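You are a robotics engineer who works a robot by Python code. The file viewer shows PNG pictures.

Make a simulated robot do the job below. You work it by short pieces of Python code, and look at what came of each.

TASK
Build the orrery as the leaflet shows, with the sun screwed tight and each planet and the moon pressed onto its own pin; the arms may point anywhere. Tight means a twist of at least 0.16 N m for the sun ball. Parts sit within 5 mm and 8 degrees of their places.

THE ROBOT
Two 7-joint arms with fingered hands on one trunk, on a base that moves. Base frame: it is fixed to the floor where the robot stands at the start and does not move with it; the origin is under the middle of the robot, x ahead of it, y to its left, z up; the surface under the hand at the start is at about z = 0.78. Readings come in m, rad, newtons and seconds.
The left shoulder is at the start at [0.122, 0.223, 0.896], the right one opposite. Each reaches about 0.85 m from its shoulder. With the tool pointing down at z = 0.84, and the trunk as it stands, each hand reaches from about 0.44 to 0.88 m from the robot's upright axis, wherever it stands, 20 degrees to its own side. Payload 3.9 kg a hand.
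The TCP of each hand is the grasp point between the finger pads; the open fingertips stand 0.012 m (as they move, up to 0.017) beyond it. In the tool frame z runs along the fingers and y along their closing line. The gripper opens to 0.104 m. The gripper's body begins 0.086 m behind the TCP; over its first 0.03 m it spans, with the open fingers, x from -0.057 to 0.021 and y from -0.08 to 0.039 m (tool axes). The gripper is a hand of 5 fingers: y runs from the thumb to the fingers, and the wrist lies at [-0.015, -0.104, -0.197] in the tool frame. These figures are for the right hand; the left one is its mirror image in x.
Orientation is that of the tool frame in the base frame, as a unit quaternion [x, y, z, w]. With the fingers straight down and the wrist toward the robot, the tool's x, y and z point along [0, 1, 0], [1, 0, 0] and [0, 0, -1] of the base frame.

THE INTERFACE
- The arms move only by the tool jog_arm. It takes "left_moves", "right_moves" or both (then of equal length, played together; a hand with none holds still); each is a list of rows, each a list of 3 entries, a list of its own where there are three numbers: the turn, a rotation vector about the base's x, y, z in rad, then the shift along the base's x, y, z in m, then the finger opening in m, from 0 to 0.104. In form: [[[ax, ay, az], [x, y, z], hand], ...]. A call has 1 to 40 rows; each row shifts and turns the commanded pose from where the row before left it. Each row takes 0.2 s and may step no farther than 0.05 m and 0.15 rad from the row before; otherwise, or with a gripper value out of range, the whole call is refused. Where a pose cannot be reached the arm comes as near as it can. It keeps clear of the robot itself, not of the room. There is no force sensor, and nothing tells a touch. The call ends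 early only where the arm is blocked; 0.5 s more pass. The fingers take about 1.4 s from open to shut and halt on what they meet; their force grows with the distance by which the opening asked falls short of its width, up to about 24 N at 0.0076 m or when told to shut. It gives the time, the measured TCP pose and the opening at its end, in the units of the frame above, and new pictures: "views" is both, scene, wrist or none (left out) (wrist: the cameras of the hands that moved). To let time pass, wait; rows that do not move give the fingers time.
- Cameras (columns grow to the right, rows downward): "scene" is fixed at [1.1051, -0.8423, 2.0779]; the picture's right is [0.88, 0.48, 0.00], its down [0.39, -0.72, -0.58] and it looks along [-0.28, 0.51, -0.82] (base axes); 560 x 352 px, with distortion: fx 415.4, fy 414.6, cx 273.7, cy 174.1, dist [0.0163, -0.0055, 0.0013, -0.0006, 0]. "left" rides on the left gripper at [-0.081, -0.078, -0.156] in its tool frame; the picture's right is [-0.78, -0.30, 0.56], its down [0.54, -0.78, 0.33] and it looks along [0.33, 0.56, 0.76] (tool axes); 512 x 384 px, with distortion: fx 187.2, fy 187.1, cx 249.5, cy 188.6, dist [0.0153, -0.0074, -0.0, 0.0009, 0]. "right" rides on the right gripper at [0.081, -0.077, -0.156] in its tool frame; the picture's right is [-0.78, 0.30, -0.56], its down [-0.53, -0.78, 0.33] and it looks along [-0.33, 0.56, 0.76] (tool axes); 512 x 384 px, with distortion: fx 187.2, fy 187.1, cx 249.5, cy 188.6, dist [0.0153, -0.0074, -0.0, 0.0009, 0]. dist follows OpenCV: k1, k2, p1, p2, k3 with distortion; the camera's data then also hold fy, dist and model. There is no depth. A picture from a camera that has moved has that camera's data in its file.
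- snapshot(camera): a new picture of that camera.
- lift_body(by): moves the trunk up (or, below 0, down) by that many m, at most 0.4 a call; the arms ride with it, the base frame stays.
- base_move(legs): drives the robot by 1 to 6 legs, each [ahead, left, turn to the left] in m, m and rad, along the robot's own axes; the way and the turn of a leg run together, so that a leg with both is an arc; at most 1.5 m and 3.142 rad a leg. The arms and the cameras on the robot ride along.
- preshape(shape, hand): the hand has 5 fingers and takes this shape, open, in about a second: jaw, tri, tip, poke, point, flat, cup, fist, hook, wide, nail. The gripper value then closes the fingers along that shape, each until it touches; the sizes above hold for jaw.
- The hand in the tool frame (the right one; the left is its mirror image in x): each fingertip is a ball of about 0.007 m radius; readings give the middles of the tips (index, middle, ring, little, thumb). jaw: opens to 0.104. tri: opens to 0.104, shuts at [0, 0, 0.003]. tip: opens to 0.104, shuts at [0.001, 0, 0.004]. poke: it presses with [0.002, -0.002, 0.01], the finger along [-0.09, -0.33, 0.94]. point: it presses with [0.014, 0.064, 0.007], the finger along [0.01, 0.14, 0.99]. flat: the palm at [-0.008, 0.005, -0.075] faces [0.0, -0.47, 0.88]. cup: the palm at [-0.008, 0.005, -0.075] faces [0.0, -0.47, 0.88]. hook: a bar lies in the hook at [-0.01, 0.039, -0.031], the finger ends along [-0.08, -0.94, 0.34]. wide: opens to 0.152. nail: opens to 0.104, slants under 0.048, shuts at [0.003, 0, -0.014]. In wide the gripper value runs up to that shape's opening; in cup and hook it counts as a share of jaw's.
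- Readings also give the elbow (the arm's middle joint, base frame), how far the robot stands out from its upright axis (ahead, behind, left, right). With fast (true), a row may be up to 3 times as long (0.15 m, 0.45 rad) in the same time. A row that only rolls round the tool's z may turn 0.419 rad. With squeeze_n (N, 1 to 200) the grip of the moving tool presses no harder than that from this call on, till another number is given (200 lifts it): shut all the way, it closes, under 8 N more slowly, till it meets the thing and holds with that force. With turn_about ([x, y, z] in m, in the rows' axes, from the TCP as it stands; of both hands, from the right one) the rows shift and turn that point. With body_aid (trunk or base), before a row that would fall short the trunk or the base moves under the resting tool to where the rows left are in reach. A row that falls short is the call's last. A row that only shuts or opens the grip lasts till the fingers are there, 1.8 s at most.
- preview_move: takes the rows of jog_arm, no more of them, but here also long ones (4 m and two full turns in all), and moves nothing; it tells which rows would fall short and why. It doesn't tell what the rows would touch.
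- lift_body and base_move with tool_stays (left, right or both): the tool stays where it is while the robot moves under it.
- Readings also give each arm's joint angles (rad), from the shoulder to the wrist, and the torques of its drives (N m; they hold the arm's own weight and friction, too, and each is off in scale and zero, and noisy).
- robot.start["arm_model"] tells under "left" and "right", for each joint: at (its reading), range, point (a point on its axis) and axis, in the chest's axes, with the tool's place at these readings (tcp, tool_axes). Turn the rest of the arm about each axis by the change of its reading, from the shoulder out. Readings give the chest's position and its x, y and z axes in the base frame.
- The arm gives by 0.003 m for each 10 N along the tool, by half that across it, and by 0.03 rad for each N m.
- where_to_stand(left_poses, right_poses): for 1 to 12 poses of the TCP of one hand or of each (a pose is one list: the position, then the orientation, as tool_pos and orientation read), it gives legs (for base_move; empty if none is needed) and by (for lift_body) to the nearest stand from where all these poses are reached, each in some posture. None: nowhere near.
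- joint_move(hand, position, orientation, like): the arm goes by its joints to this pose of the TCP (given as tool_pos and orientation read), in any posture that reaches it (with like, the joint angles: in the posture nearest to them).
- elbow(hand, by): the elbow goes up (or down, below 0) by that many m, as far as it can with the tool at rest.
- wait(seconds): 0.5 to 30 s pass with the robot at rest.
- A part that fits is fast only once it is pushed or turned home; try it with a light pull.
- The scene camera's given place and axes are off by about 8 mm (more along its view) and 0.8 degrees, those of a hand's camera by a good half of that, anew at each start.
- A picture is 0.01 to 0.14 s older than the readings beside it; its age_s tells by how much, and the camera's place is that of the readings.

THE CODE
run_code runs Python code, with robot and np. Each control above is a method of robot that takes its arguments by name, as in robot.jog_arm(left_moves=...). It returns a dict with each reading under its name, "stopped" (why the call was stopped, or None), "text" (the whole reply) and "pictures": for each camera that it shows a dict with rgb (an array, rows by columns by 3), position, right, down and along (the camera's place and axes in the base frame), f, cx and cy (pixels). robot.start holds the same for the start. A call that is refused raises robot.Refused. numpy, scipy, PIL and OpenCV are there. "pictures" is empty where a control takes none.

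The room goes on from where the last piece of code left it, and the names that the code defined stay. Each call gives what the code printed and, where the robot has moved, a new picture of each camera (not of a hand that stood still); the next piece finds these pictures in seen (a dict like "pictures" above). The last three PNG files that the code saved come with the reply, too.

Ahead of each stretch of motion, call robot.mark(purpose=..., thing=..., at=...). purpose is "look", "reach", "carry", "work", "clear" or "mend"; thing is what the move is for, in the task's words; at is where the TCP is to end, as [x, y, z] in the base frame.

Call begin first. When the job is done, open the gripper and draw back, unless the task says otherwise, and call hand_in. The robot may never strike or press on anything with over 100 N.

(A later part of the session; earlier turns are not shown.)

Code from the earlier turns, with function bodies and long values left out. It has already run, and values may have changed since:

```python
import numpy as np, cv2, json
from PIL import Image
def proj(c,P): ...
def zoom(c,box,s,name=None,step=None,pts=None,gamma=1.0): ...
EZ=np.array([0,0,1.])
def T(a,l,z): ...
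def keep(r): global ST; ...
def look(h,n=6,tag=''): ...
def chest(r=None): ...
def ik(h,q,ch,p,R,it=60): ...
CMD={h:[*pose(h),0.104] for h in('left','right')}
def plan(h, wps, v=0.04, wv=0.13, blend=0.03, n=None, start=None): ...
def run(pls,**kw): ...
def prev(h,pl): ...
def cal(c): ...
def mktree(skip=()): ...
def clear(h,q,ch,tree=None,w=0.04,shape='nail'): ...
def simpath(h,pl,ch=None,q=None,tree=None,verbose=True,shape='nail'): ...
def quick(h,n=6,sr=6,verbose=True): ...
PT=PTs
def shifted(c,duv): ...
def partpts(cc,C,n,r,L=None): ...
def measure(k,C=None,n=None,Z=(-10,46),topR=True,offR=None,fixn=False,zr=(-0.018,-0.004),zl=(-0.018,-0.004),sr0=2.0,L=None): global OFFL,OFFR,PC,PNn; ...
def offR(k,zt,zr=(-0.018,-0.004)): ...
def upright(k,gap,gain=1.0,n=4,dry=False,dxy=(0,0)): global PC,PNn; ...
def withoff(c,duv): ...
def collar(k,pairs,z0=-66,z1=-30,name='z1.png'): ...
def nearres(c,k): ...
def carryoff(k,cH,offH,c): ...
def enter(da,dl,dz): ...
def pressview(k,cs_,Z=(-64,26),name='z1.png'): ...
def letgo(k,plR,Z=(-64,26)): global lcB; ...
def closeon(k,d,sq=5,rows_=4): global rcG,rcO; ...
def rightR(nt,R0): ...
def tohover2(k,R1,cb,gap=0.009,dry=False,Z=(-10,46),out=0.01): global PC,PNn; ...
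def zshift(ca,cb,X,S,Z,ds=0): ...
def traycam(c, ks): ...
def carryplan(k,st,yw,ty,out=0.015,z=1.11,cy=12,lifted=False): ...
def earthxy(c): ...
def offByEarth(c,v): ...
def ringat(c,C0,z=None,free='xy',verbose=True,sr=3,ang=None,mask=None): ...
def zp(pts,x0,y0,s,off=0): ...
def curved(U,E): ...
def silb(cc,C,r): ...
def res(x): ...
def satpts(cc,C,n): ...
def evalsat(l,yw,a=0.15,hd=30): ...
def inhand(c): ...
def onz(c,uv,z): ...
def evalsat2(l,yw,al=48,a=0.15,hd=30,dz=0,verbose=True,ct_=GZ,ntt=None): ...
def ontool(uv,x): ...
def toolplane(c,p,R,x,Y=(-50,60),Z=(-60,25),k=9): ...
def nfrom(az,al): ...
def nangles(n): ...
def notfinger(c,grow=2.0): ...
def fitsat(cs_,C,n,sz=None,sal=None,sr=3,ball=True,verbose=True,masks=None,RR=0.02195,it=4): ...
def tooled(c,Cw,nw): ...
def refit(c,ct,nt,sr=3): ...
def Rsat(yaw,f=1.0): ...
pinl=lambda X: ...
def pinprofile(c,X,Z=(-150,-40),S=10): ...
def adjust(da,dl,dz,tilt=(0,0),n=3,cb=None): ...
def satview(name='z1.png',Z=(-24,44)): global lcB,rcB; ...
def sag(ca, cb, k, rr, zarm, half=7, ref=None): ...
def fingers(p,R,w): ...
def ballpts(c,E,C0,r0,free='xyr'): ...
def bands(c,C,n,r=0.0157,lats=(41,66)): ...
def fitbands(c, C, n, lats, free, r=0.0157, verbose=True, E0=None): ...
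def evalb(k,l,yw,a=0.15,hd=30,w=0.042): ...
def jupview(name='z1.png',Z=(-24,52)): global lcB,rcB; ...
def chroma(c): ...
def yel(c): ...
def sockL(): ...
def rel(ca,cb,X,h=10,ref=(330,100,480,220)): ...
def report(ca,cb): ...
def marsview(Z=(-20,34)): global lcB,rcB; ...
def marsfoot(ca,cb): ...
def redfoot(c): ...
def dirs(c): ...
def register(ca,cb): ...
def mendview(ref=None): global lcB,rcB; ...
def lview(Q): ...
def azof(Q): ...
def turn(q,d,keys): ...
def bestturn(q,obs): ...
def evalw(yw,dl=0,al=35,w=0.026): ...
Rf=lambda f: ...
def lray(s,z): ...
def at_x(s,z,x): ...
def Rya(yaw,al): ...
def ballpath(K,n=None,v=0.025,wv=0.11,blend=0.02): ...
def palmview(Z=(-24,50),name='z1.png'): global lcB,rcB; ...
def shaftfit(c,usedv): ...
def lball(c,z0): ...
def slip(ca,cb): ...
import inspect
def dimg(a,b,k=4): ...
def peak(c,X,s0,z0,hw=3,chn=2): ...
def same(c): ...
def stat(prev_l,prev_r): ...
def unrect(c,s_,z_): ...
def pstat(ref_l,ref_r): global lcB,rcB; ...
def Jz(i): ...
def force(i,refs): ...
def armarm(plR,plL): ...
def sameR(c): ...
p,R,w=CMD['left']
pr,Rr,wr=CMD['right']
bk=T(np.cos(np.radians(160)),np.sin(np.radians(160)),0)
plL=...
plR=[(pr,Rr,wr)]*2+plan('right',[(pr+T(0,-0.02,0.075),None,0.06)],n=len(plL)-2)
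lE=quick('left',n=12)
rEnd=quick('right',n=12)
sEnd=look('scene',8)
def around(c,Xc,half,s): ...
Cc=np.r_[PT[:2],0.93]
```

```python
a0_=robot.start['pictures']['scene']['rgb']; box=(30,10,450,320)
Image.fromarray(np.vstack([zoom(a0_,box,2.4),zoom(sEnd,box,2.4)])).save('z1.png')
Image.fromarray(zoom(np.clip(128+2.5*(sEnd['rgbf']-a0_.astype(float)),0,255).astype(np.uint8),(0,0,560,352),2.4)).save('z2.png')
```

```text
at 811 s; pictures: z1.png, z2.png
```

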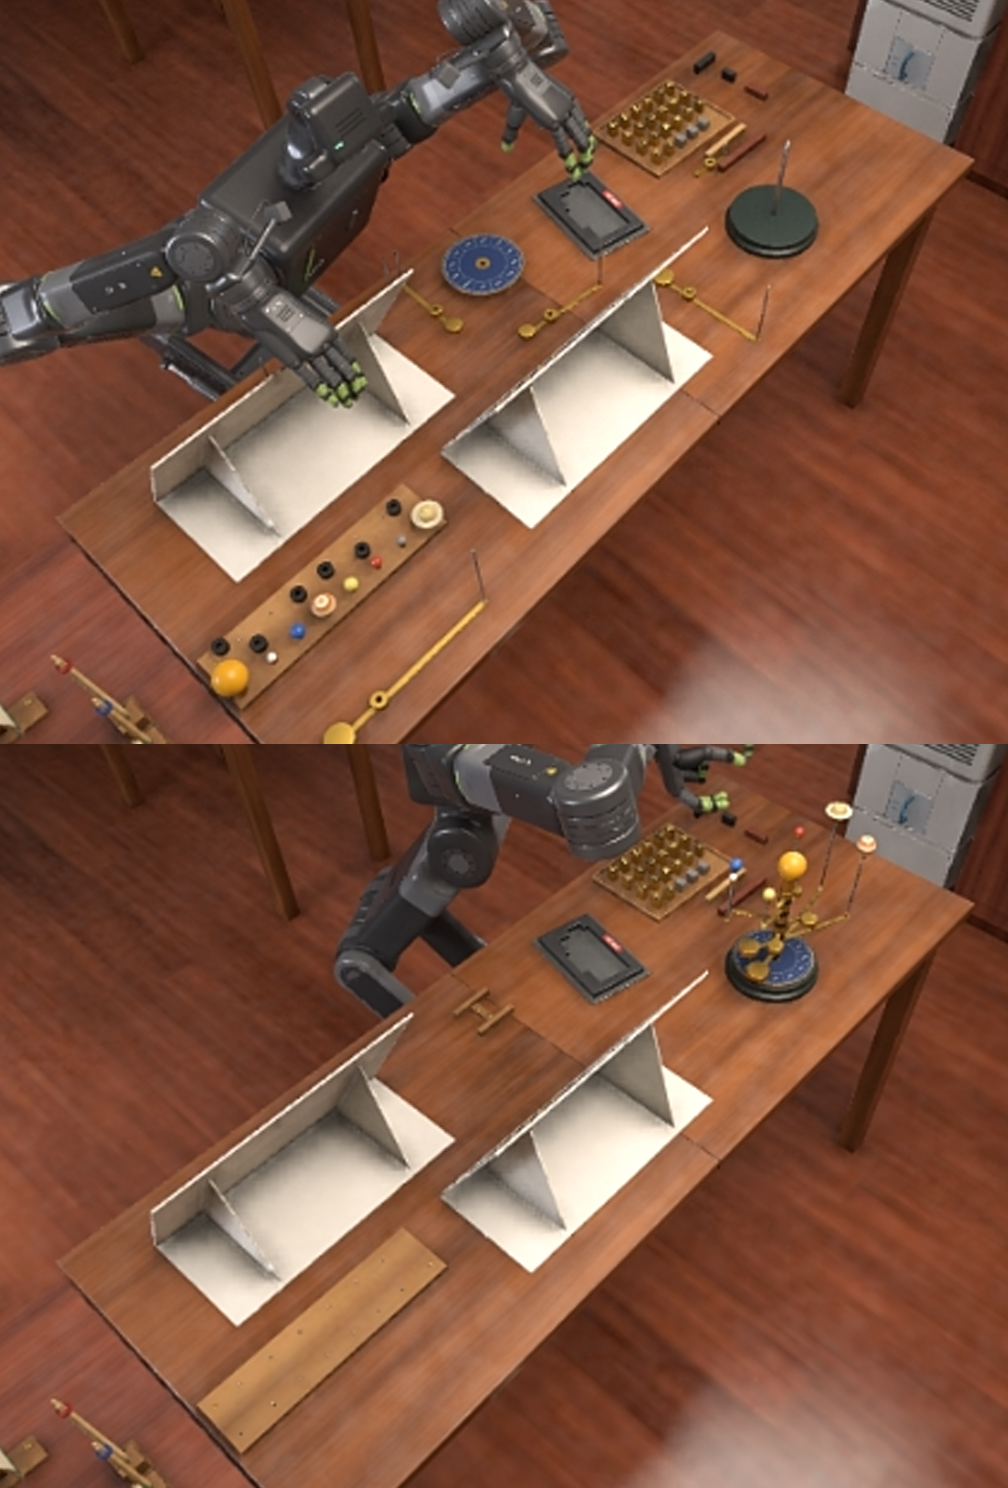

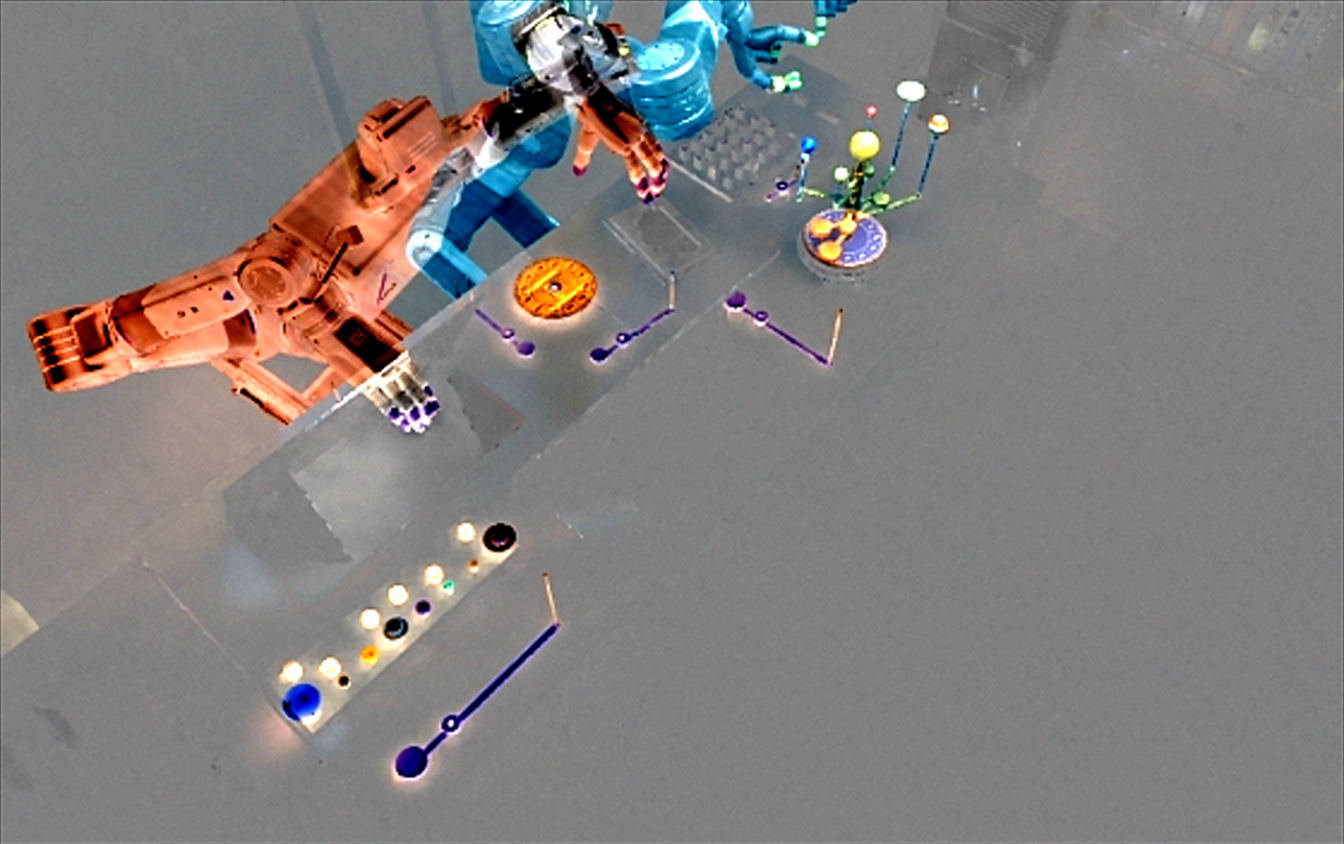

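Request:
hand_in()

```text
Handed in.
```

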